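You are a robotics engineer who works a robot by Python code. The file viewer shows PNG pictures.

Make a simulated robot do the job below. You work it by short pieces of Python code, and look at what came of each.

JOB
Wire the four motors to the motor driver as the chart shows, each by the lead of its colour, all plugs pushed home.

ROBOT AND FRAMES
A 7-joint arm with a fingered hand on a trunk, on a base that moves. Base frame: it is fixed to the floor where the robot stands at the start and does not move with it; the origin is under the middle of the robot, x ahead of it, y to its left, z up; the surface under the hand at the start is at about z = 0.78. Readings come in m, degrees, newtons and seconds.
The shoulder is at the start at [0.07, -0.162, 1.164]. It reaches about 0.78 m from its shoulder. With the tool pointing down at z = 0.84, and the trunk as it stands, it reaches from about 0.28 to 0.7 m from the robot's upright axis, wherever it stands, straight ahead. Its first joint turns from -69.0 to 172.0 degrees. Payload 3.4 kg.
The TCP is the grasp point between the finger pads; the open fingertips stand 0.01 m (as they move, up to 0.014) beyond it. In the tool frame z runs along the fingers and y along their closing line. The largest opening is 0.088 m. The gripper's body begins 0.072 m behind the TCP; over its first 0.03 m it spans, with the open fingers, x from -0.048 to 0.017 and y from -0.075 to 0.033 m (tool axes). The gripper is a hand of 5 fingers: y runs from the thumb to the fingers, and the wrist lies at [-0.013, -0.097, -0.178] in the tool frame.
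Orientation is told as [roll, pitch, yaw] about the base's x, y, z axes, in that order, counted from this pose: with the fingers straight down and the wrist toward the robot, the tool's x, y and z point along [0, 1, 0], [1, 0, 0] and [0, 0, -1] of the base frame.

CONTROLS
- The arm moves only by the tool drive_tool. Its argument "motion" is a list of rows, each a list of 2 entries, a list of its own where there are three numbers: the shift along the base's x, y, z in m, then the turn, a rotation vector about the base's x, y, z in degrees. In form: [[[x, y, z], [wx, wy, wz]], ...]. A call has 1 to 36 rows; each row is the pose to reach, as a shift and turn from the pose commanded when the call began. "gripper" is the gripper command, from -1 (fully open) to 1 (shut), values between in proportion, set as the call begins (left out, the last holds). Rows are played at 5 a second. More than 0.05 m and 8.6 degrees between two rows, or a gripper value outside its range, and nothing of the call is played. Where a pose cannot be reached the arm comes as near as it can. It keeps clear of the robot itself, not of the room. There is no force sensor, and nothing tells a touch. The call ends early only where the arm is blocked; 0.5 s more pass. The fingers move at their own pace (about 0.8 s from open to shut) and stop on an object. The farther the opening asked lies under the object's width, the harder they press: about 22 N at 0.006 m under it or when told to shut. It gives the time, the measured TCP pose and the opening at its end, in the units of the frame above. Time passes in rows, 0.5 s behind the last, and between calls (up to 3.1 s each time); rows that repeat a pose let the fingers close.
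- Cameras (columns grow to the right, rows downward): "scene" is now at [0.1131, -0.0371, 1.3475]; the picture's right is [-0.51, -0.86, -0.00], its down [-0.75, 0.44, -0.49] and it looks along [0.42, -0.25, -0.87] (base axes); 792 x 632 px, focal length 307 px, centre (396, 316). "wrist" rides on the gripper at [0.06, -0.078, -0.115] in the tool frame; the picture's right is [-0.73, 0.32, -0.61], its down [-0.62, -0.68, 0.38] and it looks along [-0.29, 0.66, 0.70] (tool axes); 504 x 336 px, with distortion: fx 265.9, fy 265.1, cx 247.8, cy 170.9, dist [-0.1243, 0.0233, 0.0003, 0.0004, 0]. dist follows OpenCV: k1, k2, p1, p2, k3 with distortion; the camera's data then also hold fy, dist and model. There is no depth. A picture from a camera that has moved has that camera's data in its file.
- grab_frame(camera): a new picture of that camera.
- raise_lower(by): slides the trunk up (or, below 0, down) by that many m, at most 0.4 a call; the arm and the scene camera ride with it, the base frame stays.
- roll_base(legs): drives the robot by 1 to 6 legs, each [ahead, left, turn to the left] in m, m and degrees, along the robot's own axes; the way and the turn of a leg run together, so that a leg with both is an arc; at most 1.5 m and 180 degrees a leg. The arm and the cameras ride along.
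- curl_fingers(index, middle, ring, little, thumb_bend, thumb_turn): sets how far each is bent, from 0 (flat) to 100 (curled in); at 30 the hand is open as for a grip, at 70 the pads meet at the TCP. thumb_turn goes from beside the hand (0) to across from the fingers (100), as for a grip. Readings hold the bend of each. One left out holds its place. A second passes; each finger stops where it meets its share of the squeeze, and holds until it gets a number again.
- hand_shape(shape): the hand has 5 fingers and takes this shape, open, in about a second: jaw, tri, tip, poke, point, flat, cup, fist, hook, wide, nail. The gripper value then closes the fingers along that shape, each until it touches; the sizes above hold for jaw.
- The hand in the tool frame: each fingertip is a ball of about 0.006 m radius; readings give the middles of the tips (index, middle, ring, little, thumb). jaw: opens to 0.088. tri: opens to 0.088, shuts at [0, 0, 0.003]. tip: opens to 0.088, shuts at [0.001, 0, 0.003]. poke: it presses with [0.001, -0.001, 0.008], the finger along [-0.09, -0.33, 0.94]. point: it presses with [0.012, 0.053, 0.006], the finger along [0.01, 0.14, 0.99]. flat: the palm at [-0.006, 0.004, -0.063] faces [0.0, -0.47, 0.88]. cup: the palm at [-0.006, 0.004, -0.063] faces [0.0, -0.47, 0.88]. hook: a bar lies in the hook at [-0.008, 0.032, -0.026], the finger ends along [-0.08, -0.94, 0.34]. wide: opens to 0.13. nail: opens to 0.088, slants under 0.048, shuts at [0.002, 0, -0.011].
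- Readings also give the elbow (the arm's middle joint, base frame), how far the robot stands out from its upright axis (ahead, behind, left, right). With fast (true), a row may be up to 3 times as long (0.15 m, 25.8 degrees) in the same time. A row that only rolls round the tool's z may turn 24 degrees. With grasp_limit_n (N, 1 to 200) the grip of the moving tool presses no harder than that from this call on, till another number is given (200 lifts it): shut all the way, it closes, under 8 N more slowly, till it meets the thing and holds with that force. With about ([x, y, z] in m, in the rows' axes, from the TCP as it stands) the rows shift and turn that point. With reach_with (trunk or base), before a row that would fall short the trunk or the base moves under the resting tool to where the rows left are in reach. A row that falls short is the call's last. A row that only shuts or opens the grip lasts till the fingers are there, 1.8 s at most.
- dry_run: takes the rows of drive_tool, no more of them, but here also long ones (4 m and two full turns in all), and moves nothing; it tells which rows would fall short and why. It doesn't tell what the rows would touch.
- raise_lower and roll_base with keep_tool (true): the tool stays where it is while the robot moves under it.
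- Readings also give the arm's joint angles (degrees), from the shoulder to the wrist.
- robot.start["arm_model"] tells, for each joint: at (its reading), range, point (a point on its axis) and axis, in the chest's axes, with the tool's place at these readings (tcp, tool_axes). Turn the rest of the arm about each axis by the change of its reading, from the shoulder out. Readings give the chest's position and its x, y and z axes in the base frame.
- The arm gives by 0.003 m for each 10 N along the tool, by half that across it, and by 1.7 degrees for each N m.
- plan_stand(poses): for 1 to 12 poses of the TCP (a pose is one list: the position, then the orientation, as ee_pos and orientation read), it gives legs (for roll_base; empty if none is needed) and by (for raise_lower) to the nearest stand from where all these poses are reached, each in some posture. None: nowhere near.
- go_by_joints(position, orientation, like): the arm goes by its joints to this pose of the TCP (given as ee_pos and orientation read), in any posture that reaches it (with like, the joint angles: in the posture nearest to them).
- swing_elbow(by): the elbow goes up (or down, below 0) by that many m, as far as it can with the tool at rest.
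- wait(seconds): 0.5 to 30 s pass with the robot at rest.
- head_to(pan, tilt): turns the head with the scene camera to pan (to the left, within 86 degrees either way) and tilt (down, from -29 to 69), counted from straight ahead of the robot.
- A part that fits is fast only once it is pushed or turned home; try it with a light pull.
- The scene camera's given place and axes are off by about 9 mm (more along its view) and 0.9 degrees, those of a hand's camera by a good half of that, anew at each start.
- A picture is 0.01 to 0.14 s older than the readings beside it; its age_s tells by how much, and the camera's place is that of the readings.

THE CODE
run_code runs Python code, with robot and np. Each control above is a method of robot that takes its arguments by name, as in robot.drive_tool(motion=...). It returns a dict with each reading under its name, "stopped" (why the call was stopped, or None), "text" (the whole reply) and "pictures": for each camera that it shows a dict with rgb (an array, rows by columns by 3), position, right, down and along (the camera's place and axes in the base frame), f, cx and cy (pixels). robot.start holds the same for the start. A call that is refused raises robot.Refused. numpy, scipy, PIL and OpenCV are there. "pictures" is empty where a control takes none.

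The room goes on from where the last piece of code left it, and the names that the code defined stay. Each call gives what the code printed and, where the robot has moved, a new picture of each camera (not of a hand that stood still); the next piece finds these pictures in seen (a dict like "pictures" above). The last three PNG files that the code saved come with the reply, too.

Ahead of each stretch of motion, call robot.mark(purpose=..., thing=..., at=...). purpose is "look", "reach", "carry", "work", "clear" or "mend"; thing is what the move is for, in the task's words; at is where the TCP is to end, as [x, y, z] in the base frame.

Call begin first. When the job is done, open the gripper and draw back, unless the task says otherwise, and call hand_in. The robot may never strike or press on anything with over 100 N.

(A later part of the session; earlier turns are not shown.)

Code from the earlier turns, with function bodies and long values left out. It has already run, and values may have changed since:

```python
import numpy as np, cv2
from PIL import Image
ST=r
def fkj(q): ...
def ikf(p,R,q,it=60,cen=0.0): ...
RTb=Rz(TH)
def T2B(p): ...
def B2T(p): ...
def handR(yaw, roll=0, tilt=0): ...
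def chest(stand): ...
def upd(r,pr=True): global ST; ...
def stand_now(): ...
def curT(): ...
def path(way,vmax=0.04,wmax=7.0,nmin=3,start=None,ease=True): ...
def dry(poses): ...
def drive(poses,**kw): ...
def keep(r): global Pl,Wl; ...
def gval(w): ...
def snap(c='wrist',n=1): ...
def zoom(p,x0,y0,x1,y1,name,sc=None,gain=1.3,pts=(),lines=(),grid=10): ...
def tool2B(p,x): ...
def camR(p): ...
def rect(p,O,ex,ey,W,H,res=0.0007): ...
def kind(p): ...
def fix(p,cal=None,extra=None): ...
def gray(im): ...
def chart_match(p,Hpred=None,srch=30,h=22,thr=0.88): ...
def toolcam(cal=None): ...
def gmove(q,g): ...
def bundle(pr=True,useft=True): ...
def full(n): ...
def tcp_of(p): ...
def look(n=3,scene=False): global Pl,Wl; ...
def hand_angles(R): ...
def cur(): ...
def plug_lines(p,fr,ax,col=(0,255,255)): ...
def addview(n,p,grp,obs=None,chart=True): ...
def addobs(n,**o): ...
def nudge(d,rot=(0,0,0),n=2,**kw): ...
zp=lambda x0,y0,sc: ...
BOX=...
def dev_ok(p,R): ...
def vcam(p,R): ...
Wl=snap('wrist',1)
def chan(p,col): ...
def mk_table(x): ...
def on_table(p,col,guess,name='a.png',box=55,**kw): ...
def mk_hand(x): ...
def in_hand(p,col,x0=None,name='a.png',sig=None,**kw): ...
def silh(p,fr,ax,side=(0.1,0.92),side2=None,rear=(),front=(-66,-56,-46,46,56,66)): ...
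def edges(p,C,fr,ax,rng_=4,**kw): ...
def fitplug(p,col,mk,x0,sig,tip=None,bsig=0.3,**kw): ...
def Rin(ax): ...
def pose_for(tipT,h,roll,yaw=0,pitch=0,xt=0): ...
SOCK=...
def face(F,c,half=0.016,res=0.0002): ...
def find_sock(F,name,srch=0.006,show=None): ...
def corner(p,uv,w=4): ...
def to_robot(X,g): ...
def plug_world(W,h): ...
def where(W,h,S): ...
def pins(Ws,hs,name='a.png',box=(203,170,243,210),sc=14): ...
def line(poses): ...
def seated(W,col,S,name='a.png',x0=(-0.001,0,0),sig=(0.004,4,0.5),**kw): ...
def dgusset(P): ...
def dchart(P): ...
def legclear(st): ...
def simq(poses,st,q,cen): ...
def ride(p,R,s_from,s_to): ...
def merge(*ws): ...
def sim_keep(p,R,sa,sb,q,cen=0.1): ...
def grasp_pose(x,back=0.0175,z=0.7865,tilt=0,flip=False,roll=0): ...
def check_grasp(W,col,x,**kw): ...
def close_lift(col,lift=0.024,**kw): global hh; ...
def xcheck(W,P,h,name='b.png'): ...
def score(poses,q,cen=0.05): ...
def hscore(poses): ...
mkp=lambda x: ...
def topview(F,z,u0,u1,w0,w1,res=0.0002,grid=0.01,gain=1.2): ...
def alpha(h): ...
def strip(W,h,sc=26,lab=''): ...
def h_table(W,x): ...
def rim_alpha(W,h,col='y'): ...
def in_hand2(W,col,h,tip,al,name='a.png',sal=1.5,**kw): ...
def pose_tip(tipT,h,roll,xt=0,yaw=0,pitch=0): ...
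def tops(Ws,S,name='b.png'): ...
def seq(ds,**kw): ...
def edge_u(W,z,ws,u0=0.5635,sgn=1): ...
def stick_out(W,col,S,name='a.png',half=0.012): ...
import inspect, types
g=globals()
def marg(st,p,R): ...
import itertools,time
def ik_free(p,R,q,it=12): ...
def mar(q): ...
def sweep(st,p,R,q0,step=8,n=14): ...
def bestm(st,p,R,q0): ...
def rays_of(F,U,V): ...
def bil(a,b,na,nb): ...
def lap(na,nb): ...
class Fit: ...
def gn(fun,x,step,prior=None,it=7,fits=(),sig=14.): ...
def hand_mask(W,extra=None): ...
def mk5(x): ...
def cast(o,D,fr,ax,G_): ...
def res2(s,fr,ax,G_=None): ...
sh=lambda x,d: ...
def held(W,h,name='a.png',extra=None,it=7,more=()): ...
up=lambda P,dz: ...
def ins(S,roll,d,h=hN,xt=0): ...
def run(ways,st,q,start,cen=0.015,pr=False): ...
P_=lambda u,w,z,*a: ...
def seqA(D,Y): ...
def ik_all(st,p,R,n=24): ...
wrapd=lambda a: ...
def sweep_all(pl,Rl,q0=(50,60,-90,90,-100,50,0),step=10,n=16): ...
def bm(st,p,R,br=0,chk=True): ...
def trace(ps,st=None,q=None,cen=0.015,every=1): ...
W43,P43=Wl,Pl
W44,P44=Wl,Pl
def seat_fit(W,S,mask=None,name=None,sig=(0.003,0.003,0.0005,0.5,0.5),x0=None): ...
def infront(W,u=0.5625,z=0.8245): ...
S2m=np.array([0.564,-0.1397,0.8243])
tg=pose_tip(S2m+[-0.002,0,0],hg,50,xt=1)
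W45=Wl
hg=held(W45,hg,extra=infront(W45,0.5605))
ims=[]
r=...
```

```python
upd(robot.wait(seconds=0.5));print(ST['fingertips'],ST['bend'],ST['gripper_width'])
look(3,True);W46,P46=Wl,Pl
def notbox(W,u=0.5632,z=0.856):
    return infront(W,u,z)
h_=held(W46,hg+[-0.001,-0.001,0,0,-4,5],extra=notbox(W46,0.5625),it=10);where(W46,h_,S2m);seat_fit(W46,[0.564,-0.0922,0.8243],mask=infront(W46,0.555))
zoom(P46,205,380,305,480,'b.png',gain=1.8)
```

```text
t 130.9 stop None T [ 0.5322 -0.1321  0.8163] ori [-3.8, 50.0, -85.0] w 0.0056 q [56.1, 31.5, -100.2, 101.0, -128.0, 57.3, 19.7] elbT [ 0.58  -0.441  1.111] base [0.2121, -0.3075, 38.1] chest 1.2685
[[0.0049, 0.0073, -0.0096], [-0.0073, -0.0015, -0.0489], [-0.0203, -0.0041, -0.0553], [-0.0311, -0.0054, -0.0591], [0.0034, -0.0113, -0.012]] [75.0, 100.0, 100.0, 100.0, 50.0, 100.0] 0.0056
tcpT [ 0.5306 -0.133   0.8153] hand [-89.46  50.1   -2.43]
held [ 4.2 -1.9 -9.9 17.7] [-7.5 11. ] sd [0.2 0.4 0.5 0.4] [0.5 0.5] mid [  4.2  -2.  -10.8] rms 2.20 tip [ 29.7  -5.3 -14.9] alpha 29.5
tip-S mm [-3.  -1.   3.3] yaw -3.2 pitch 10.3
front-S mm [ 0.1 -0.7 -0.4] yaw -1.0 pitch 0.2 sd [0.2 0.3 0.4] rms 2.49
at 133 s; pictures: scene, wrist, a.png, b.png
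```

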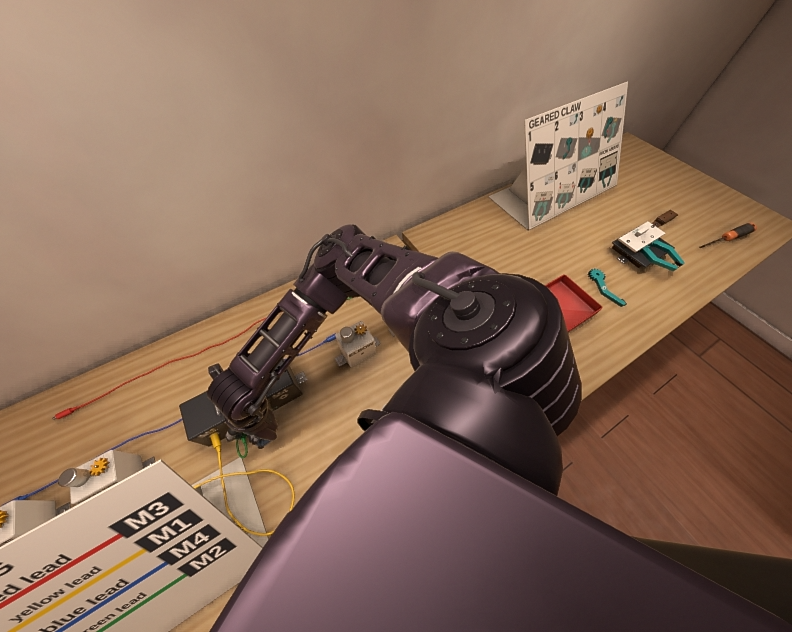

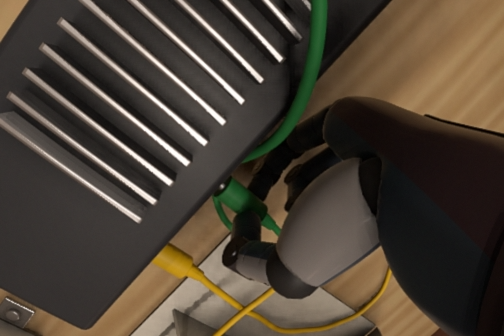

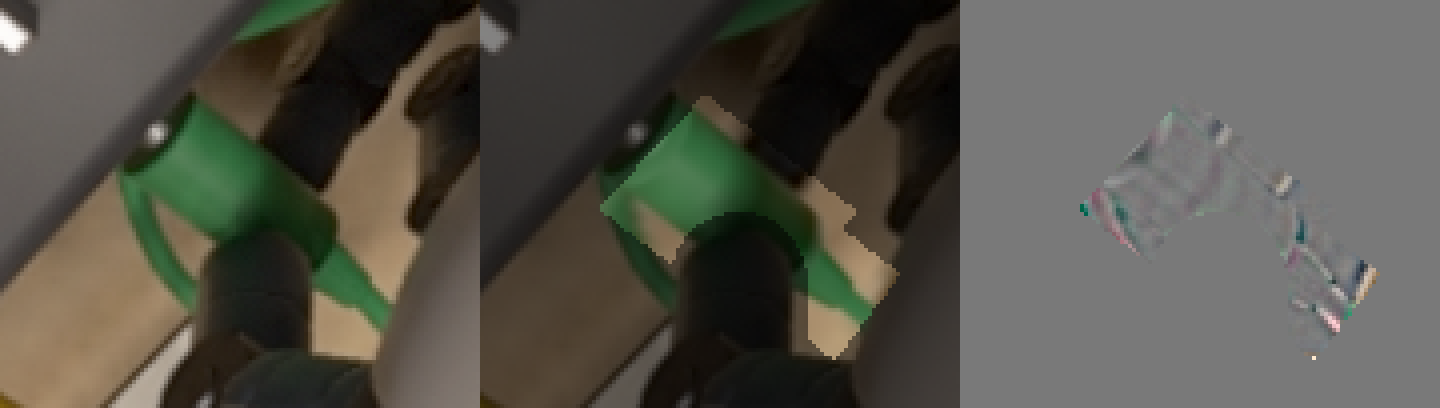

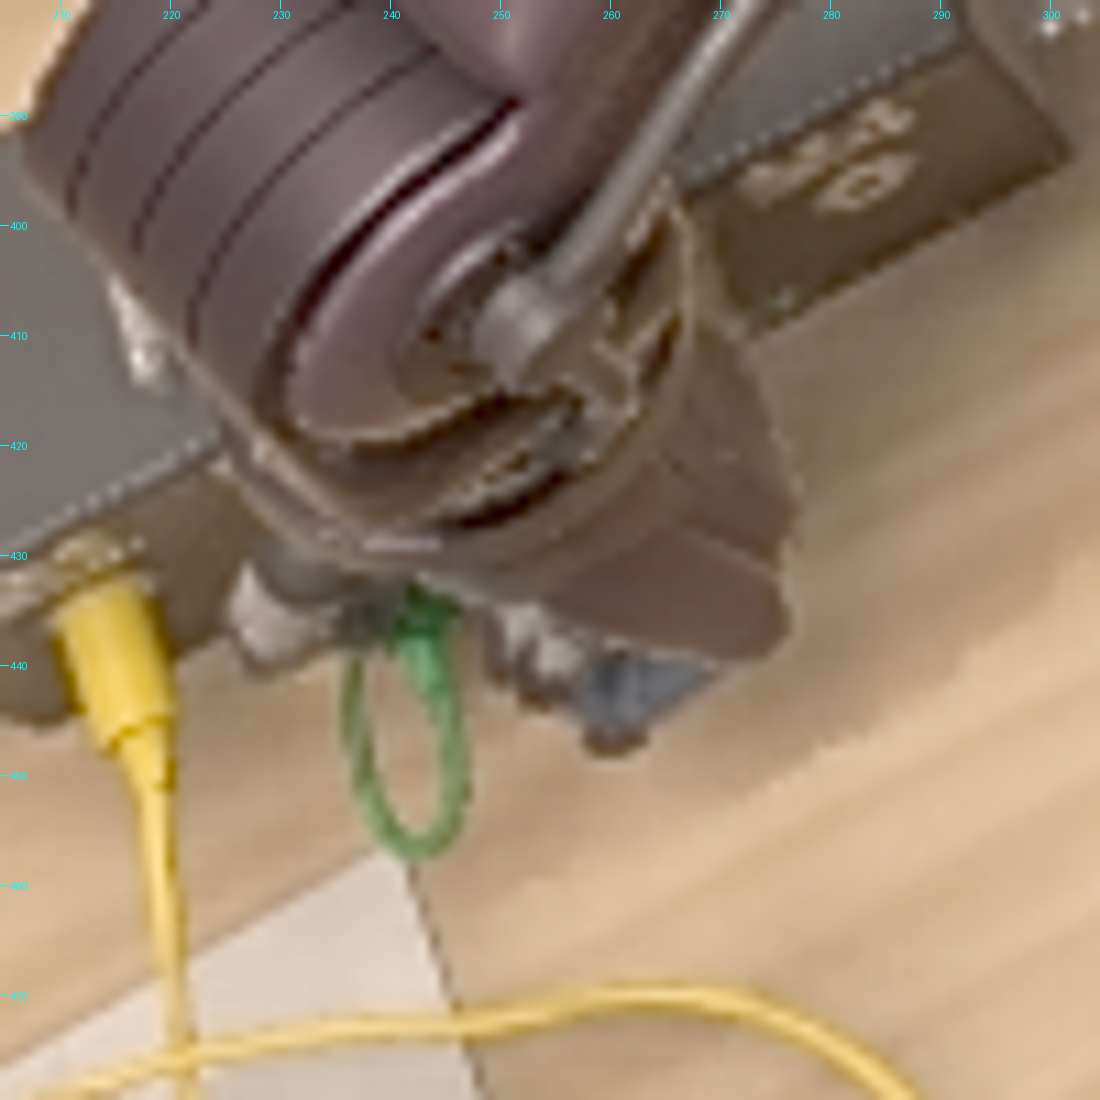

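```python
look(2);W47=Wl
h2=held(W47,h_,extra=notbox(W47,0.5625),it=8);tip,ax=where(W47,h2,S2m);ref=seat_fit(W47,[0.564,-0.0922,0.8243],mask=infront(W47,0.555))
print('image change',np.abs(W47['rgb'][170:240,210:285].astype(float)-W46['rgb'][170:240,210:285]).mean())
zoom(W47,180,140,310,270,'b.png',gain=2.0)
```

```text
tcpT [ 0.5306 -0.133   0.8153] hand [-89.46  50.1   -2.43]
held [  4.2  -2.1 -10.1  18.3] [-6.8 10.1] sd [0.2 0.4 0.5 0.4] [0.5 0.6] mid [  4.2  -2.  -10.8] rms 1.99 tip [ 30.3  -5.2 -14.8] alpha 28.2
tip-S mm [-2.4 -1.   3.2] yaw -2.9 pitch 9.3
front-S mm [-0.1 -0.5 -0.7] yaw -1.1 pitch 0.3 sd [0.2 0.3 0.4] rms 2.56
image change 3.8696507936507936
at 136 s; pictures: a.png, b.png
```

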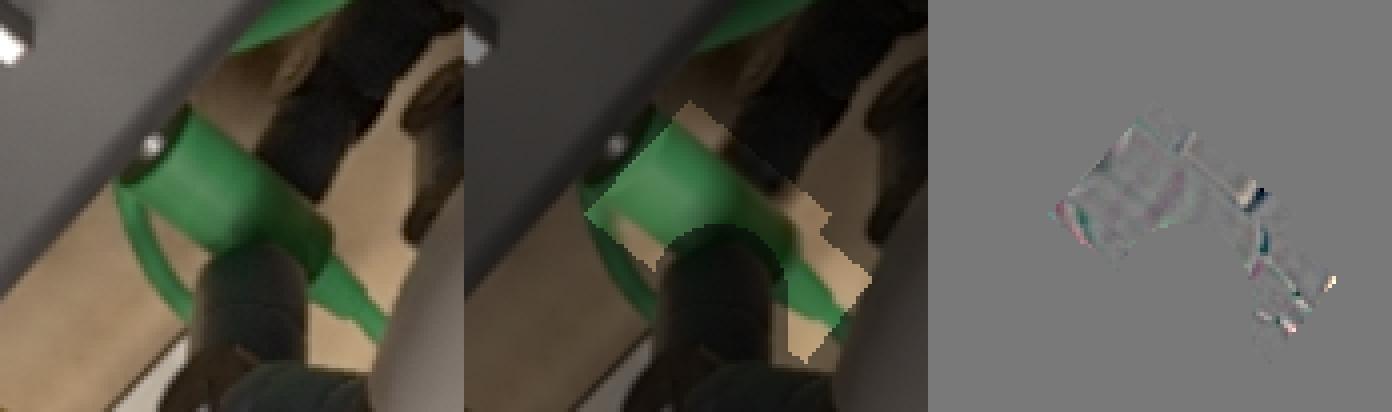

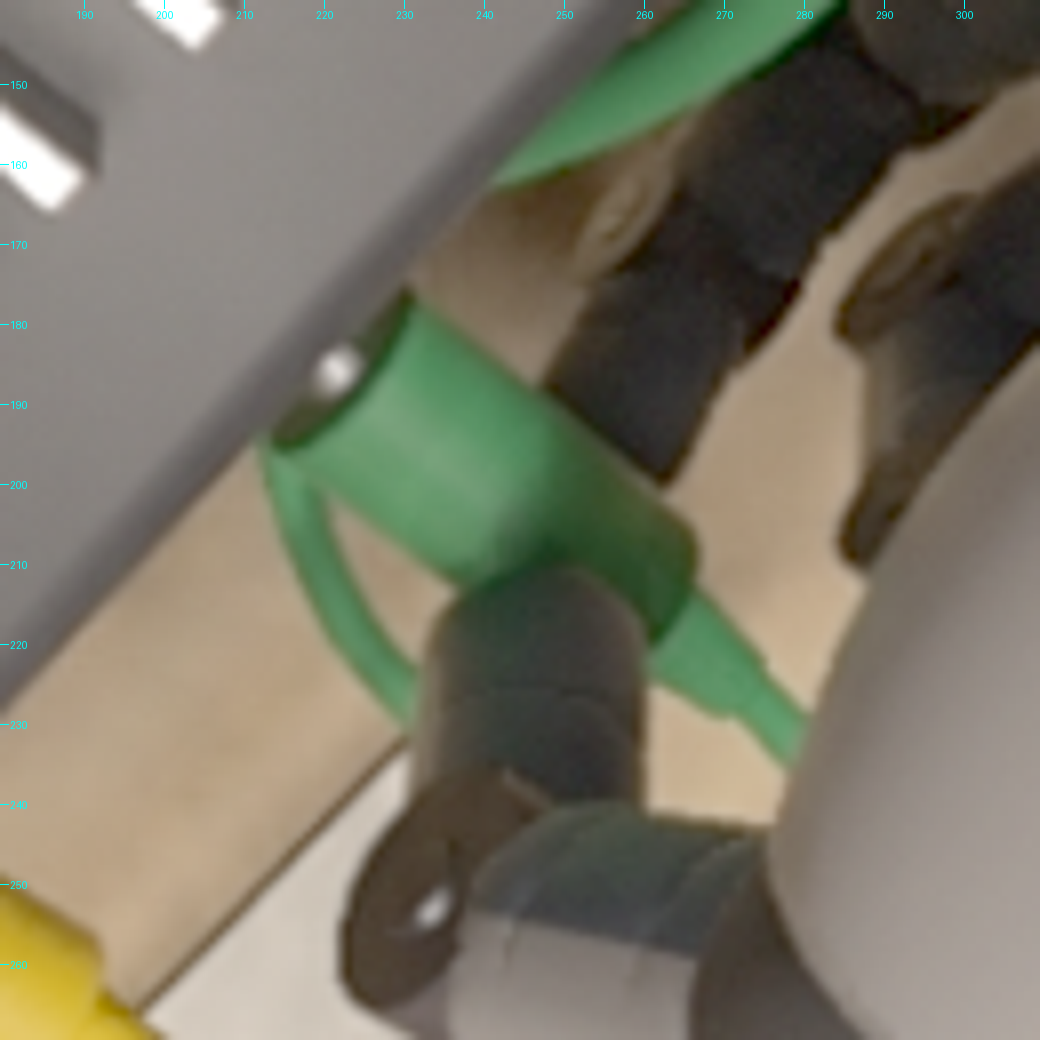

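```python
hg=np.array([0.0042,-0.002,-0.0101,0.0182,-6.0,8.8])
for roll in (50,42):
  for xt in (0,2,4):
    print(roll,xt,[dev_ok(*pose_tip(S2m+[d,0,0],hg,roll,xt=xt))['dev'] for d in (0,0.003,0.005,0.009)])
where(W47,hg,S2m)
trace([pose_tip(S2m+[0.0,0,0],hg,45,xt=2)]);
```

```text
50 0 [0.004, 0.001, -0.001, -0.005]
50 2 [0.006, 0.003, 0.001, -0.003]
50 4 [0.008, 0.005, 0.003, -0.001]
42 0 [0.004, 0.001, -0.001, -0.005]
42 2 [0.006, 0.003, 0.001, -0.003]
42 4 [0.008, 0.005, 0.003, -0.001]
tip-S mm [-2.3 -0.8  2.4] yaw -2.4 pitch 7.8
0 [ 0.532 -0.133  0.816] [59, 30, -101, 96, -114, 59, 12] m22 e0.000 arm ch65 dev92 self63 | hand ch75 dev6 tab19 wall266
at 136 s; pictures: none, as the robot has not moved
```

```python
Sx=np.array([0.564,-0.1405,0.8240])
ps=[pose_tip(Sx+[-0.0025,0,0.001],hg,49,xt=5),pose_tip(Sx+[-0.0015,0,0],hg,48,xt=2),pose_tip(Sx+[0.001,0,0],hg,48,xt=2),pose_tip(Sx+[0.0035,0,0],hg,48,xt=2),pose_tip(Sx+[0.0055,0,0],hg,48,xt=2)]
drive(ps);print(ST['fingertips'][0],ST['fingertips'][4])
look(2);W48=Wl
where(W48,hg,Sx)
zoom(W48,150,130,310,290,'b.png',gain=2.0,lines=plug_lines(toolcam(),*mk_hand(hg))+plug_lines(fix(W48),T2B(Sx-[0.0035,0,0]),T2B([1.,0,0]),(255,0,255)))
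```

```text
t 140.9 stop None T [ 0.5351 -0.1336  0.8167] ori [-13.6, 47.2, -91.4] w 0.0056 q [57.6, 31.4, -99.1, 95.8, -114.4, 56.5, 9.4] elbT [ 0.585 -0.438  1.116] base [0.212, -0.3075, 38.1] chest 1.2686
[0.0049, 0.0073, -0.0096] [0.0029, -0.0123, -0.0125]
tcpT [ 0.5344 -0.1337  0.8166] hand [-88.77  48.06  -9.08]
tip-S mm [2.7 0.1 0.6] yaw -1.3 pitch 1.2
at 142 s; pictures: scene, wrist, b.png
```

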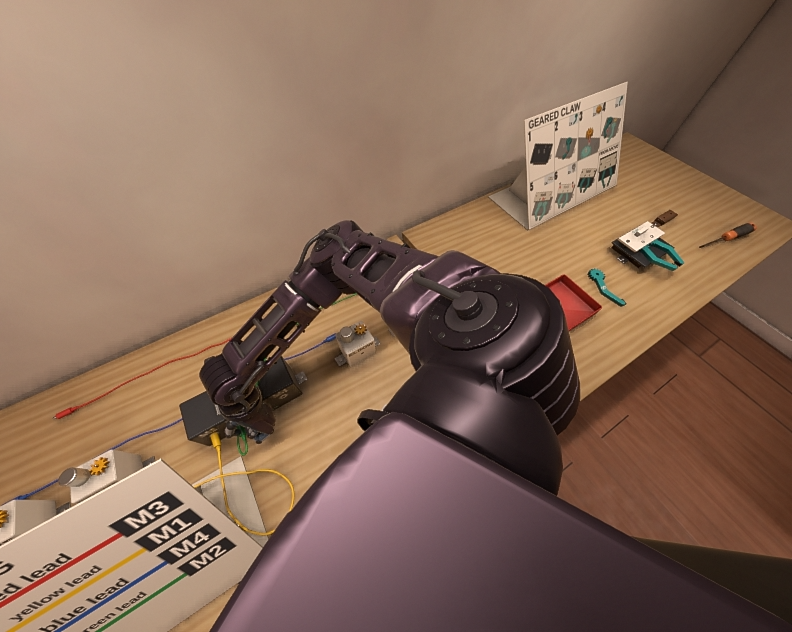

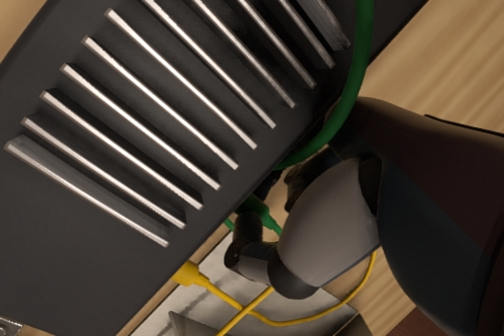

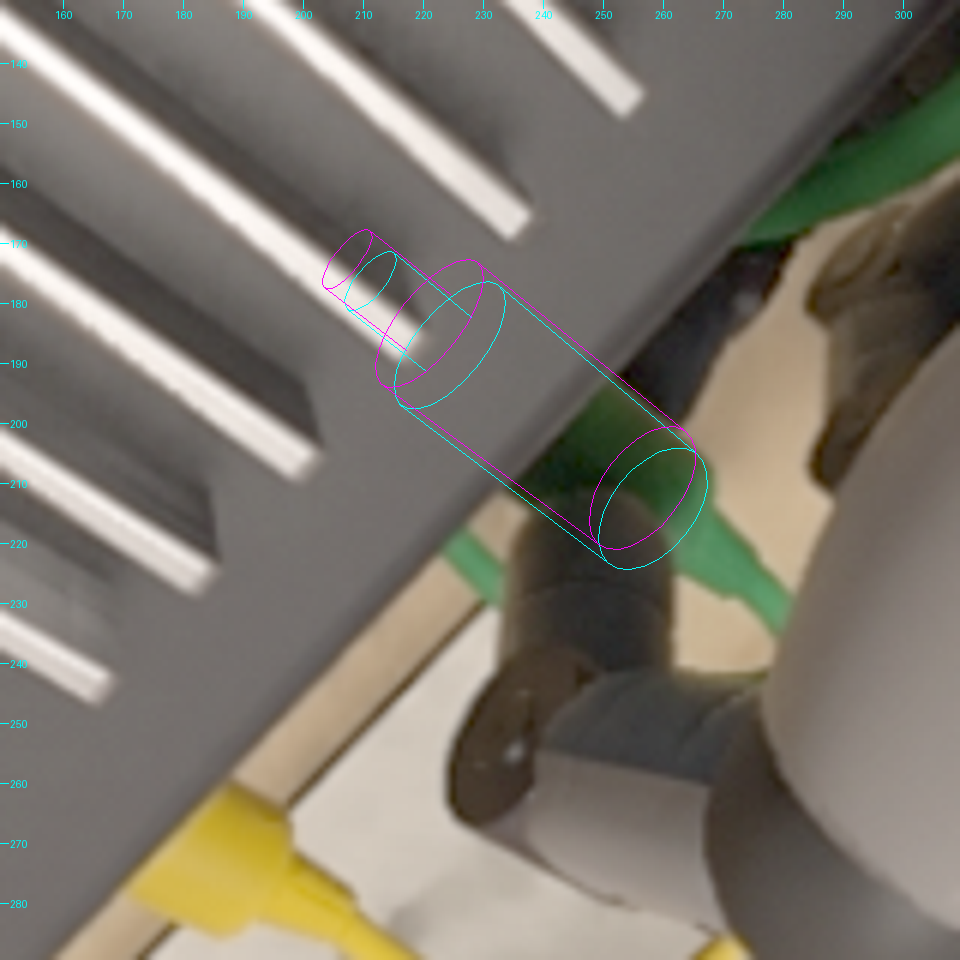

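```python
Sx=np.array([0.564,-0.1405,0.8243])
ps=[pose_for(Sx+[d,0,0],hg,48,xt=x) for d,x in((0.0055,3),(0.0075,5),(0.0095,8),(0.0115,10))]
drive(ps,grasp_limit_n=12);print(ST['fingertips'][0],ST['fingertips'][4])
look(2);W49=Wl
p,R=tcp_of(W49);print('pinch-S',((B2T(p+R@hg[:3])-Sx)*1000).round(1))
zoom(W49,150,130,310,290,'b.png',gain=2.0,lines=plug_lines(fix(W49),T2B(Sx),T2B([1.,0,0]),(255,0,255))+plug_lines(fix(W49),T2B([0.564,-0.0922,0.8243]),T2B([1.,0,0]),(255,0,255)))
```

```text
t 144.9 stop None T [ 0.5434 -0.1328  0.8167] ori [-5.7, 46.9, -91.2] w 0.0057 q [57.1, 30.7, -99.2, 98.4, -123.5, 59.7, 21.2] elbT [ 0.584 -0.434  1.115] base [0.2121, -0.3075, 38.1] chest 1.2686
[0.0023, 0.0061, -0.0093] [0.0029, -0.0123, -0.0125]
tcpT [ 0.5432 -0.1333  0.8169] hand [-94.32  47.08  -3.91]
pinch-S [-16.5   0.8   0.6]
at 145 s; pictures: scene, wrist, b.png
```

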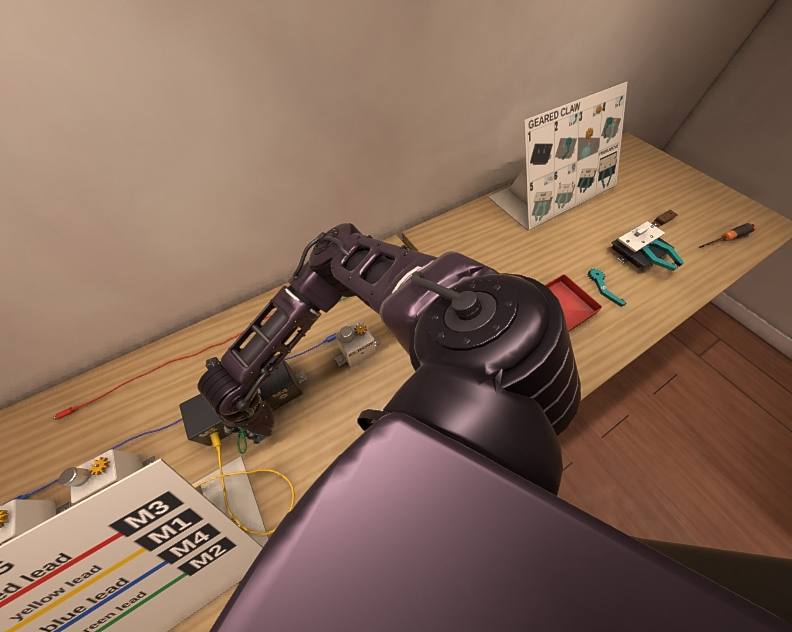

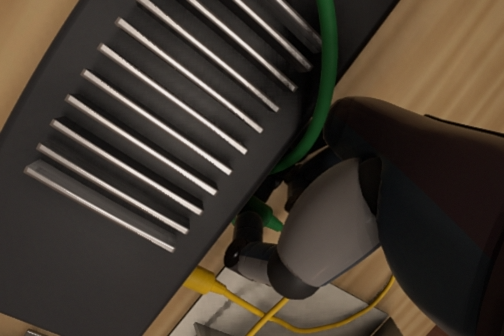

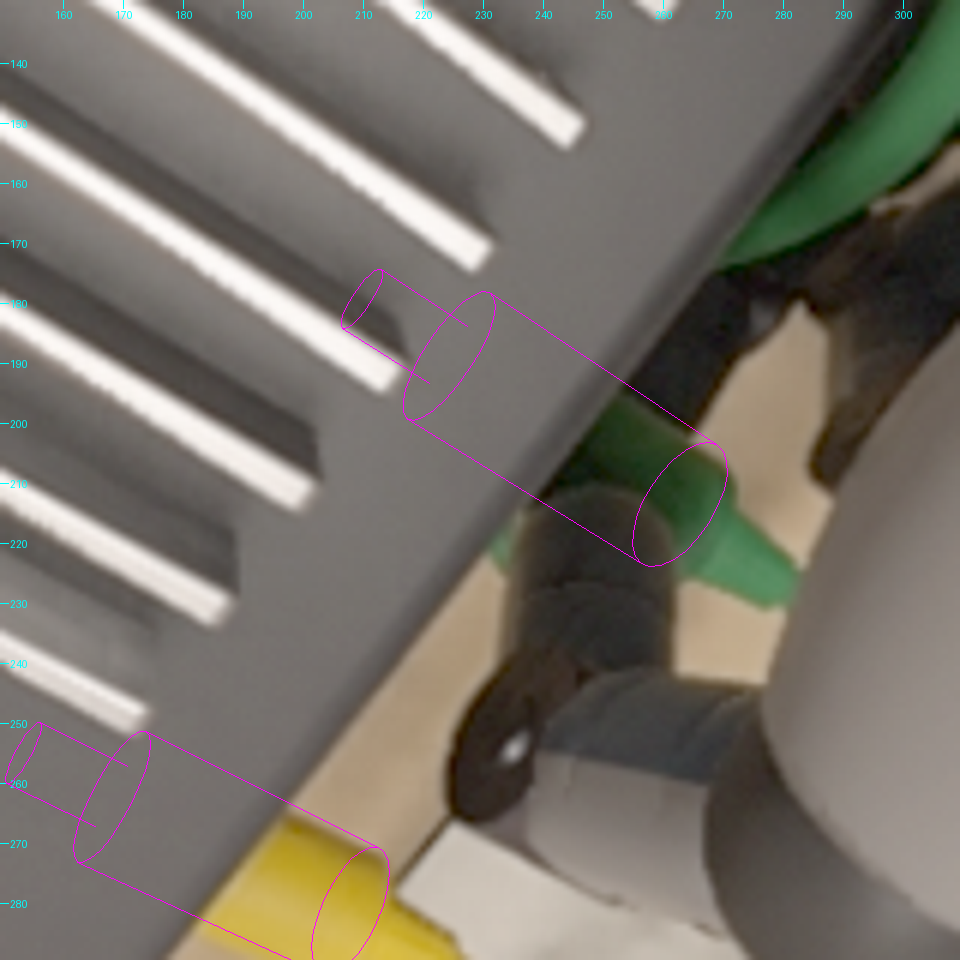

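```python
a=seat_fit(W49,[0.564,-0.0922,0.8243],mask=infront(W49,0.5625,0.856),sig=(0.003,0.003,0.0007,0.7,0.7));b=seat_fit(W49,Sx,mask=infront(W49,0.5625,0.856),sig=(0.003,0.003,0.0007,1.5,1.5))
drive([pose_for(Sx+[d,0,0],hg,48,xt=11) for d in (0.0125,0.014)],grasp_limit_n=16);print(ST['fingertips'][0],ST['fingertips'][4])
look(2);W50=Wl
p,R=tcp_of(W50);print('pinch-S',((B2T(p+R@hg[:3])-Sx)*1000).round(1))
a=seat_fit(W50,[0.564,-0.0922,0.8243],mask=infront(W50,0.5625,0.856),sig=(0.003,0.003,0.0007,0.7,0.7));b=seat_fit(W50,Sx,mask=infront(W50,0.5625,0.856),sig=(0.003,0.003,0.0007,1.5,1.5),name='a.png')
```

```text
front-S mm [-0.1  0.8 -0.8] yaw -1.8 pitch 0.4 sd [0.4 0.4 0.5] rms 2.54
front-S mm [-1.3  0.9 -0.1] yaw -0.9 pitch 0.9 sd [0.5 0.3 0.6] rms 2.08
t 145.8 stop None T [ 0.5473 -0.1323  0.8181] ori [-4.3, 47.0, -91.5] w 0.005 q [56.8, 30.6, -99.1, 98.4, -125.1, 60.0, 23.0] elbT [ 0.584 -0.433  1.109] base [0.2121, -0.3075, 38.1] chest 1.2678
[0.0046, 0.0079, -0.0112] [0.0025, -0.0122, -0.0122]
tcpT [ 0.5457 -0.1348  0.8168] hand [-95.62  47.11  -2.93]
pinch-S [-14.3  -0.8   0.6]
front-S mm [-0.3 -0.1 -0.3] yaw -0.7 pitch 0.6 sd [0.4 0.4 0.5] rms 2.33
front-S mm [0.2 0.1 0.1] yaw 0.3 pitch 1.0 sd [0.5 0.3 0.6] rms 1.98
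at 146 s; pictures: scene, wrist, a.png
```

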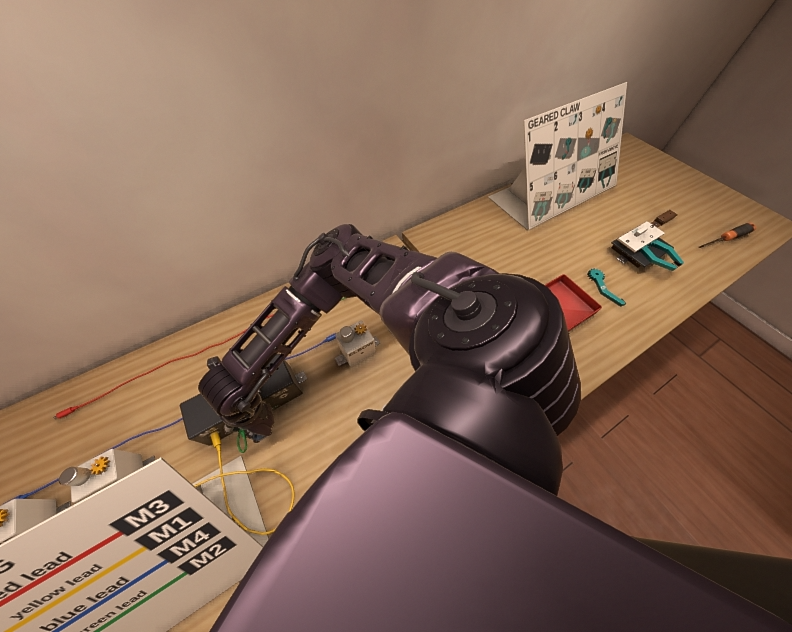

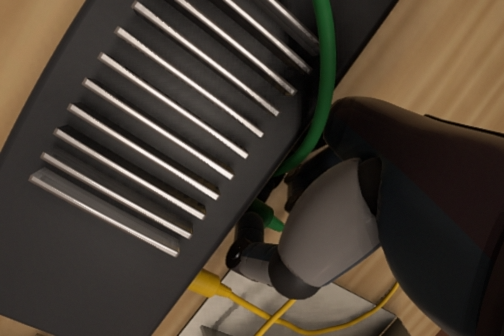

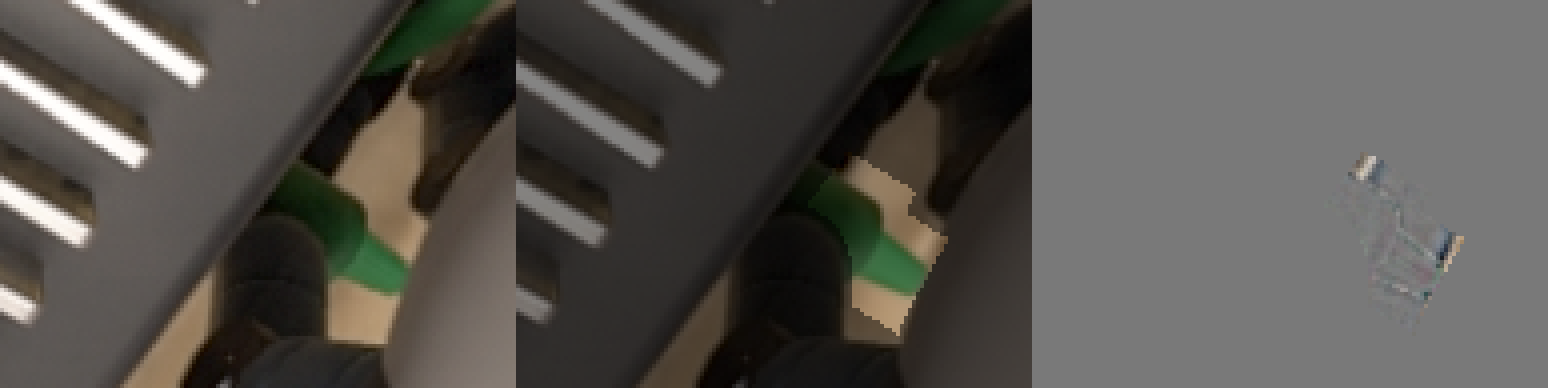

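```python
BOX['pM2']=([0.526,-0.1465,0.818],[0.564,-0.134,0.831])
PIN=np.array([0.002,-0.002,-0.011])
def Bpose(c,head,th,roll=0):
    """pinch point c, plug heading head; pin on the little-finger side, hand leaning th over the cable"""
    R=handR(head+90,roll,-th);return np.array(c,float)-R@PIN,R
st=stand_now()
def rep(nm,P):
    o=[]
    for b in (1,-1):
        m,q=bm(st,*P,b);o.append((round(m),None if q is None else q.round(0).astype(int).tolist()))
    print(nm,o,dev_ok(*P))
for th in (0,8,15):rep('GR th%d'%th,Bpose([0.716,-0.552,0.7865],-90,th))
for th in (30,42):rep('GR+u th%d'%th,Bpose([0.75,-0.56,0.7865],-90,th))
for P in [Bpose([0.66,-0.52,1.1],-70,40,20),Bpose([0.66,-0.52,1.1],-60,40,0),Bpose([0.5,-0.55,1.05],-30,40,0)]:rep('air',P)
SC=np.array(SOCK['CLAW'])
for roll in (-10,0,15,30):
    rep('CLAW r%d'%roll,Bpose(SC-[0.019,0,0],0,42,roll));rep('   -60',Bpose(SC-[0.08,0,0],0,42,roll))
```

```text
GR th0 [(9, [-17, 38, 13, 85, -155, 43, -155]), (52, [26, 74, -83, 85, 0, -29, 113])] {'chart': 0.417, 'table': -0.002, 'wall': 0.141, 'dev': 0.011}
GR th8 [(-2, [-16, 45, 1, 88, -166, 46, -137]), (43, [44, 73, -104, 88, 4, -38, 112])] {'chart': 0.407, 'table': -0.002, 'wall': 0.141, 'dev': 0.012}
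GR th15 [(-8, [12, 69, -59, 88, -172, 48, -93]), (35, [47, 70, -107, 88, 8, -46, 106])] {'chart': 0.4, 'table': -0.002, 'wall': 0.141, 'dev': 0.001}
GR+u th30 [(5, [68, 57, -137, 79, -159, 52, -74]), (26, [58, 61, -121, 79, 18, -55, 98])] {'chart': 0.391, 'table': -0.003, 'wall': 0.107, 'dev': 0.024}
GR+u th42 [(-99, None), (-99, None)] {'chart': 0.37, 'table': -0.003, 'wall': 0.107, 'dev': 0.014}
air [(9, [-11, 122, -12, 135, -120, 71, -128]), (9, [-11, 122, -12, 135, 60, -71, 52])] {'chart': 0.335, 'table': 0.302, 'wall': 0.189, 'dev': 0.208}
air [(-3, [39, 108, -57, 147, -152, 74, -130]), (-3, [39, 108, -57, 147, 28, -74, 50])] {'chart': 0.347, 'table': 0.311, 'wall': 0.209, 'dev': 0.208}
air [(-13, [50, 138, -120, 157, 130, 32, -112]), (-13, [50, 138, -120, 157, -50, -32, 68])] {'chart': 0.385, 'table': 0.261, 'wall': 0.373, 'dev': 0.168}
CLAW r-10 [(26, [-38, 81, -49, 93, 68, 55, -58]), (26, [-38, 81, -49, 93, -112, -55, 122])] {'chart': 0.444, 'table': 0.035, 'wall': 0.337, 'dev': 0.01}
   -60 [(19, [-42, 79, -55, 97, 70, 62, -68]), (19, [-42, 79, -55, 97, -110, -62, 112])] {'chart': 0.43, 'table': 0.035, 'wall': 0.398, 'dev': 0.064}
CLAW r0 [(22, [-42, 13, 46, 101, -89, 59, 43]), (22, [-42, 13, 46, 101, 91, -59, -137])] {'chart': 0.439, 'table': 0.035, 'wall': 0.337, 'dev': 0.008}
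   -60 [(25, [-39, 83, -59, 105, 83, 56, -83]), (25, [-39, 83, -59, 105, -97, -56, 97])] {'chart': 0.427, 'table': 0.035, 'wall': 0.398, 'dev': 0.064}
CLAW r15 [(33, [-29, 88, -58, 111, 107, 41, -105]), (33, [-29, 88, -58, 111, -73, -41, 75])] {'chart': 0.428, 'table': 0.029, 'wall': 0.337, 'dev': 0.003}
   -60 [(29, [-34, 85, -62, 115, 106, 51, -110]), (29, [-34, 85, -62, 115, -74, -51, 70])] {'chart': 0.415, 'table': 0.029, 'wall': 0.398, 'dev': 0.063}
CLAW r30 [(26, [-1, 87, -82, 118, 138, 44, -140]), (26, [-28, 87, -53, 118, -42, -43, 38])] {'chart': 0.416, 'table': 0.023, 'wall': 0.337, 'dev': 0.007}
   -60 [(22, [-32, 84, -59, 122, 131, 53, -141]), (22, [-32, 84, -59, 122, -49, -53, 39])] {'chart': 0.402, 'table': 0.023, 'wall': 0.398, 'dev': 0.063}
at 146 s; pictures: none, as the robot has not moved
```

```python
t0=time.time()
for c in ([0.73,-0.60,0.92],[0.66,-0.65,1.08],[0.49,-0.66,1.06],[0.46,-0.60,0.88]):
    o=[]
    for hd in (-70,-45,-20,0,20):
        for th in (20,40):
            for roll in (-15,10):
                m,q=bm(st,*Bpose(c,hd,th,roll),-1,chk=False)
                if q is not None:o.append((round(m),hd,th,roll,q.round(0).astype(int).tolist()))
    o.sort(reverse=True);print(c)
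    for x in o[:7]:print('   ',x)
print(time.time()-t0)
```

```text
[0.73, -0.6, 0.92]
    (47, -45, 20, 10, [-12, 99, -37, 97, 46, -13, 26])
    (46, -20, 20, 10, [58, 95, -99, 90, 118, -20, -75])
    (44, -20, 40, 10, [31, 97, -83, 100, -38, -11, 71])
    (43, -70, 20, 10, [-23, 97, -23, 101, 38, -34, 55])
    (40, -45, 40, -15, [-25, 26, 41, 104, 48, -34, -57])
    (38, -70, 20, -15, [-4, 96, -55, 106, -26, -41, 117])
    (37, -45, 40, 10, [1, 95, -52, 107, 1, -35, 53])
[0.66, -0.65, 1.08]
    (28, 0, 20, 10, [57, 119, -79, 100, 134, -51, -104])
    (26, -20, 20, 10, [80, 121, -89, 108, 108, -52, -68])
    (25, -45, 20, 10, [88, 122, -92, 116, 83, -55, -27])
    (23, 20, 40, 10, [80, 122, -94, 97, 139, -58, -140])
    (23, -70, 20, 10, [43, 124, -71, 121, 68, -38, 24])
    (21, -20, 20, -15, [98, 126, -103, 98, 134, -53, -91])
    (20, 0, 40, 10, [70, 127, -92, 109, 135, -36, -121])
[0.49, -0.66, 1.06]
    (16, 20, 40, 10, [-1, 131, -105, 118, -133, -64, 119])
    (13, 0, 40, -15, [41, 134, -122, 110, -148, -65, 159])
    (13, -20, 40, -15, [33, 134, -126, 122, -122, -62, 143])
    (11, 20, 20, 10, [-28, 136, -90, 119, -128, -65, 132])
    (11, 0, 20, 10, [-28, 136, -93, 124, -115, -65, 138])
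    (10, -20, 20, 10, [-28, 137, -95, 130, -102, -65, 144])
    (9, -20, 20, -15, [8, 128, -112, 115, -125, -70, 163])
[0.46, -0.6, 0.88]
    (26, 20, 20, 10, [-38, 106, -64, 118, -105, -37, 107])
    (24, 0, 40, 10, [13, 96, -119, 120, -88, -57, 84])
    (22, 0, 20, 10, [-41, 105, -64, 122, -86, -45, 105])
    (22, 0, 20, -15, [24, 96, -124, 102, -127, -59, 143])
    (21, 20, 20, -15, [-30, 96, -69, 96, -143, -60, 148])
    (17, -20, 20, 10, [-43, 103, -62, 127, -70, -53, 106])
    (15, -20, 20, -15, [25, 94, -132, 109, -104, -66, 134])
2.327712059020996
at 146 s; pictures: none, as the robot has not moved
```

```python
def follow(ps,st,q,cen=0.015,it=8):
    c,Rc=chest(st);m=99;e=0;qs=[]
    for p,R in ps:
        q,e1=ikf(Rc.T@(p-c),Rc.T@R,q,20,cen*1.5);e=max(e,e1);m=min(m,mar(q));qs.append(q)
        if e>0.003:break
    return q,m,e,qs
G0=Bpose([0.716,-0.552,0.7865],-90,7);G1=Bpose([0.768,-0.56,0.7865],-90,44)
Q0=[q for q in ik_all(st,*G0) if q[5]<0 and mar(q)>20];Q0.sort(key=lambda q:q[2]);print([q.round(0).astype(int).tolist() for q in Q0[::3]])
rng=np.random.default_rng(1);res=[];t0=time.time()
def mkway(x,dz=0):
    return [G1,Bpose([0.75,-0.585,0.88],x[0],x[1],x[2]),Bpose([0.66,x[3],1.07],x[4],x[5],x[6]),Bpose([0.50,x[7],1.05],x[8],x[9],x[10]),Bpose(SC+[-0.085,-0.01,0.03],0,42,x[11]),Bpose(SC-[0.015,0,0],0,44,x[11])]
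lo=np.array([-80,25,-10,-0.70,-50,20,-20,-0.72,-20,20,-20,0]);hi=np.array([-40,45,25,-0.62,20,45,25,-0.62,30,45,25,25])
bestx=None
while time.time()-t0<70:
    if len(res)<120:x=rng.uniform(lo,hi);k=rng.integers(len(Q0))
    else:
        res.sort(key=lambda r:-r[0]);b=res[rng.integers(5)];x=np.clip(b[1]+rng.normal(size=12)*(hi-lo)*0.15,lo,hi);k=int(np.clip(b[2]+rng.integers(-2,3),0,len(Q0)-1))
    ps=path(mkway(x),vmax=0.07,wmax=14,start=G0,ease=False);q,m,e,qs=follow(ps,st,Q0[k]);res.append((m-(50-len(qs))*(e>0.003),x,k,q))
res.sort(key=lambda r:-r[0]);print(len(res))
for r in res[:4]:print(round(r[0],1),r[1].round(2).tolist(),Q0[r[2]].round(0),r[3].round(0))
trace(path(mkway(res[0][1]),vmax=0.07,wmax=14,start=G0,ease=False),q=Q0[res[0][2]]);
```

```text
[[61, 70, -127, 87, 0, -37, 125], [43, 73, -103, 87, 3, -37, 113], [25, 73, -79, 87, 6, -37, 103], [7, 71, -55, 87, 8, -38, 91], [-8, 64, -31, 87, 11, -40, 76], [-16, 51, -7, 87, 14, -44, 52], [-14, 32, 16, 87, 15, -49, 22]]
Traceback (most recent call last):
  File "code128", line 5, in follow
    q,e1=ikf(Rc.T@(p-c),Rc.T@R,q,20,cen*1.5);e=max(e,e1);m=min(m,mar(q));qs.append(q)
         ~~~^^^^^^^^^^^^^^^^^^^^^^^^^^^^^^^^
  File "code9", line 18, in ikf
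    pp,RR,pts,J=fkj(q);e=np.r_[p-pp,0.2*logR(R@RR.T)];n=np.linalg.norm(e)
                ~~~^^^
  File "code9", line 6, in fkj
    Ri=rod(AX[i],np.radians(q[i]-Q0[i]));t=t+R@(PT[i]-Ri@PT[i]);R=R@Ri
  File "code4", line 8, in rod
    K=np.array([[0,-a[2],a[1]],[a[2],0,-a[0]],[-a[1],a[0],0]]);return np.eye(3)+np.sin(t)*K+(1-np.cos(t))*K@K
                                                                                ~~~~~~~~~^~
ValueError: operands could not be broadcast together with shapes (7,) (3,3)
at 146 s; pictures: none, as the robot has not moved
```

```python
QS0=Q0
am=robot.start['arm_model'];print(type(am),str(am)[:300])
js=am['joints'] if isinstance(am,dict) and 'joints' in am else am
Q0=np.array([j['at'] for j in js],float);print(Q0)
c,Rc=chest(stand_now());print(Rc@fkj(np.array(ST['joint angles']))[0]+c,curT()[0])
import dis
used=set()
def names_of(co):
    s={i.argval for i in dis.get_instructions(co) if i.opname=='LOAD_GLOBAL'}
    for k in co.co_consts:
        if hasattr(k,'co_code'):s|=names_of(k)
    return s
for k,v in list(g.items()):
    if isinstance(v,types.FunctionType) and v.__code__.co_filename.startswith('code'):used|=names_of(v.__code__)
print(sorted(n for n in used if n in g and not isinstance(g[n],(types.FunctionType,types.ModuleType,type))))
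```

```text
<class 'dict'> {'at': [137.7, -2.53, -99.91, 107.51, -82.75, 77.0, -71.65], 'range': [[-66.0, 170.0], [-23.0, 147.0], [-147.0, 147.0], [2.0, 144.0], [-164.0, 164.0], [-81.0, 81.0], [-172.0, 172.0]], 'point': [[0.0694, -0.0946, 0.0001], [0.0694, -0.1611, 0.0001], [0.1317, -0.157, 0.0686], [0.2799, -0.1193, 0.2242],
Traceback (most recent call last):
  File "code129", line 5, in <module>
    Q0=np.array([j['at'] for j in js],float);print(Q0)
                 ~^^^^^^
TypeError: string indices must be integers, not 'str'
at 146 s; pictures: none, as the robot has not moved
```

```python
Q0=np.array(am['at'],float)
c,Rc=chest(stand_now());print(Rc@fkj(np.array(ST['joint angles']))[0]+c,curT()[0])
import dis
used=set()
def names_of(co):
    s={i.argval for i in dis.get_instructions(co) if i.opname=='LOAD_GLOBAL'}
    for k in co.co_consts:
        if hasattr(k,'co_code'):s|=names_of(k)
    return s
for k,v in list(g.items()):
    if isinstance(v,types.FunctionType) and v.__code__.co_filename.startswith('code'):used|=names_of(v.__code__)
print(sorted(n for n in used if n in g and not isinstance(g[n],(types.FunctionType,types.ModuleType,type))))
res=[];t0=time.time()
while time.time()-t0<70:
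    if len(res)<120:x=rng.uniform(lo,hi);k=rng.integers(len(QS0))
    else:
        res.sort(key=lambda r:-r[0]);b=res[rng.integers(5)];x=np.clip(b[1]+rng.normal(size=12)*(hi-lo)*0.15,lo,hi);k=int(np.clip(b[2]+rng.integers(-2,3),0,len(QS0)-1))
    ps=path(mkway(x),vmax=0.07,wmax=14,start=G0,ease=False);q,m,e,qs=follow(ps,st,QS0[k]);res.append((m-(50-len(qs))*(e>0.003),x,k,q))
res.sort(key=lambda r:-r[0]);print(len(res))
for r in res[:4]:print(round(r[0],1),r[1].round(2).tolist(),QS0[r[2]].round(0),r[3].round(0))
trace(path(mkway(res[0][1]),vmax=0.07,wmax=14,start=G0,ease=False),q=QS0[res[0][2]]);
```

```text
[ 0.5432 -0.1308  0.816 ] [ 0.5457 -0.1348  0.8168]
['A4', 'AX', 'BOX', 'CAL', 'CH', 'CHO', 'CRt', 'CT', 'FT', 'G1', 'GEO', 'GRP', 'GRp', 'HS', 'KW', 'LB', 'LEGS', 'LM', 'LOG', 'LP', 'PIN', 'PT', 'Q0', 'QH', 'QM', 'QR', 'RB', 'RD', 'RP', 'RT0', 'RTb', 'SC', 'SE', 'SOCK', 'ST', 'TCP0', 'TH', 'VIEWS', 'VX', 'W3', 'Wl', 'ZP', 'cor', 'ex', 'ey', 'fits', 'h2', 'keys', 'refg', 'rng', 'robot', 'st', 'xs']
527
13.5 [-80.0, 26.16, -0.29, -0.64, -44.76, 37.68, -20.0, -0.72, -9.14, 41.31, 10.25, 3.98] [-14.  56. -14.  87.  13. -42.  61.] [  12.   86. -103.  103.  -90.  -51.   97.]
13.4 [-80.0, 34.35, -9.62, -0.65, -20.2, 40.83, -3.09, -0.7, 5.8, 37.16, 17.76, 6.21] [-14.  56. -14.  87.  13. -42.  61.] [  9.  87. -99. 104. -88. -49.  93.]
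13.4 [-72.54, 30.63, -7.83, -0.63, -23.36, 45.0, -12.55, -0.68, 1.37, 40.89, 21.02, 8.52] [-14.  56. -14.  87.  13. -42.  61.] [  8.  87. -97. 106. -84. -48.  89.]
13.4 [-73.22, 31.15, -3.13, -0.64, -33.68, 44.54, -4.69, -0.69, -4.15, 36.89, 13.24, 5.16] [-14.  56. -14.  87.  13. -42.  61.] [  7.  86. -97. 104. -89. -50.  95.]
0 [ 0.737 -0.556  0.776] [-7, 54, -19, 84, 10, -49, 57] m32 e0.000 arm ch366 dev23 self104 | hand ch409 dev14 tab-2 wall122
1 [ 0.752 -0.558  0.776] [0, 52, -22, 80, 5, -55, 54] m26 e0.000 arm ch366 dev34 self100 | hand ch401 dev24 tab-3 wall107
2 [ 0.762 -0.561  0.777] [5, 49, -26, 76, 0, -60, 51] m21 e0.000 arm ch363 dev28 self96 | hand ch391 dev34 tab-3 wall97
3 [ 0.768 -0.565  0.778] [9, 46, -29, 73, -6, -64, 49] m17 e0.000 arm ch359 dev23 self92 | hand ch382 dev33 tab-3 wall91
4 [ 0.77  -0.569  0.78 ] [11, 44, -31, 70, -11, -68, 48] m13 e0.000 arm ch356 dev13 self88 | hand ch376 dev29 tab-3 wall89
5 [ 0.766 -0.576  0.803] [4, 52, -27, 81, -3, -64, 47] m17 e0.000 arm ch366 dev38 self100 | hand ch388 dev31 tab22 wall94
6 [ 0.759 -0.585  0.846] [-6, 63, -20, 93, 8, -60, 49] m21 e0.000 arm ch366 dev77 self115 | hand ch406 dev46 tab65 wall103
7 [ 0.75  -0.594  0.884] [-20, 76, -13, 101, 13, -53, 58] m28 e0.000 arm ch366 dev108 self125 | hand ch417 dev71 tab104 wall115
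8 [ 0.739 -0.602  0.925] [-42, 108, -20, 110, -4, -47, 108] m24 e0.000 arm ch366 dev138 self125 | hand ch421 dev88 tab147 wall130
9 [ 0.726 -0.61   0.969] [-21, 113, -43, 117, -17, -47, 114] m27 e0.000 arm ch366 dev173 self123 | hand ch430 dev112 tab189 wall148
10 [ 0.711 -0.618  1.011] [-10, 119, -58, 123, -32, -49, 123] m21 e0.000 arm ch366 dev206 self119 | hand ch444 dev136 tab229 wall167
11 [ 0.694 -0.627  1.044] [-1, 124, -70, 126, -47, -50, 130] m18 e0.000 arm ch366 dev232 self115 | hand ch463 dev160 tab259 wall187
12 [ 0.676 -0.636  1.062] [5, 126, -80, 126, -62, -54, 136] m18 e0.000 arm ch366 dev248 self113 | hand ch485 dev173 tab275 wall208
13 [ 0.656 -0.647  1.063] [7, 127, -87, 125, -73, -56, 138] m19 e0.000 arm ch366 dev259 self112 | hand ch508 dev177 tab277 wall231
14 [ 0.627 -0.663  1.062] [7, 129, -93, 124, -83, -58, 139] m18 e0.000 arm ch366 dev278 self110 | hand ch516 dev178 tab278 wall260
15 [ 0.595 -0.68   1.059] [6, 130, -100, 122, -92, -61, 139] m17 e0.000 arm ch366 dev299 self108 | hand ch526 dev176 tab278 wall292
16 [ 0.562 -0.697  1.056] [5, 129, -106, 120, -100, -64, 136] m17 e0.000 arm ch366 dev320 self108 | hand ch537 dev177 tab274 wall324
17 [ 0.534 -0.711  1.051] [4, 129, -111, 118, -106, -66, 132] m15 e0.000 arm ch366 dev338 self109 | hand ch549 dev182 tab268 wall353
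18 [ 0.514 -0.719  1.046] [3, 128, -113, 116, -110, -66, 127] m15 e0.000 arm ch366 dev349 self110 | hand ch557 dev187 tab261 wall373
19 [ 0.506 -0.719  1.038] [3, 127, -114, 116, -111, -65, 124] m16 e0.000 arm ch366 dev347 self111 | hand ch556 dev184 tab252 wall381
20 [ 0.501 -0.704  1.017] [5, 124, -115, 117, -110, -65, 119] m16 e0.000 arm ch366 dev329 self115 | hand ch543 dev164 tab231 wall387
21 [ 0.497 -0.68   0.984] [7, 118, -115, 119, -107, -62, 112] m19 e0.000 arm ch366 dev298 self120 | hand ch519 dev135 tab198 wall392
22 [ 0.494 -0.65   0.945] [9, 111, -115, 120, -102, -60, 104] m21 e0.000 arm ch366 dev262 self125 | hand ch491 dev108 tab160 wall397
23 [ 0.491 -0.62   0.906] [10, 103, -115, 119, -96, -60, 96] m21 e0.000 arm ch366 dev229 self129 | hand ch464 dev88 tab121 wall400
24 [ 0.489 -0.595  0.871] [10, 95, -114, 116, -92, -60, 92] m21 e0.000 arm ch366 dev203 self130 | hand ch443 dev78 tab87 wall402
25 [ 0.489 -0.582  0.847] [9, 90, -112, 113, -91, -60, 91] m21 e0.000 arm ch366 dev185 self130 | hand ch432 dev77 tab62 wall403
26 [ 0.514 -0.575  0.83 ] [10, 87, -109, 109, -90, -57, 92] m24 e0.000 arm ch366 dev156 self129 | hand ch431 dev49 tab46 wall379
27 [ 0.559 -0.572  0.818] [13, 86, -104, 103, -90, -51, 97] m30 e0.000 arm ch366 dev114 self129 | hand ch438 dev5 tab33 wall335
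at 146 s; pictures: none, as the robot has not moved
```

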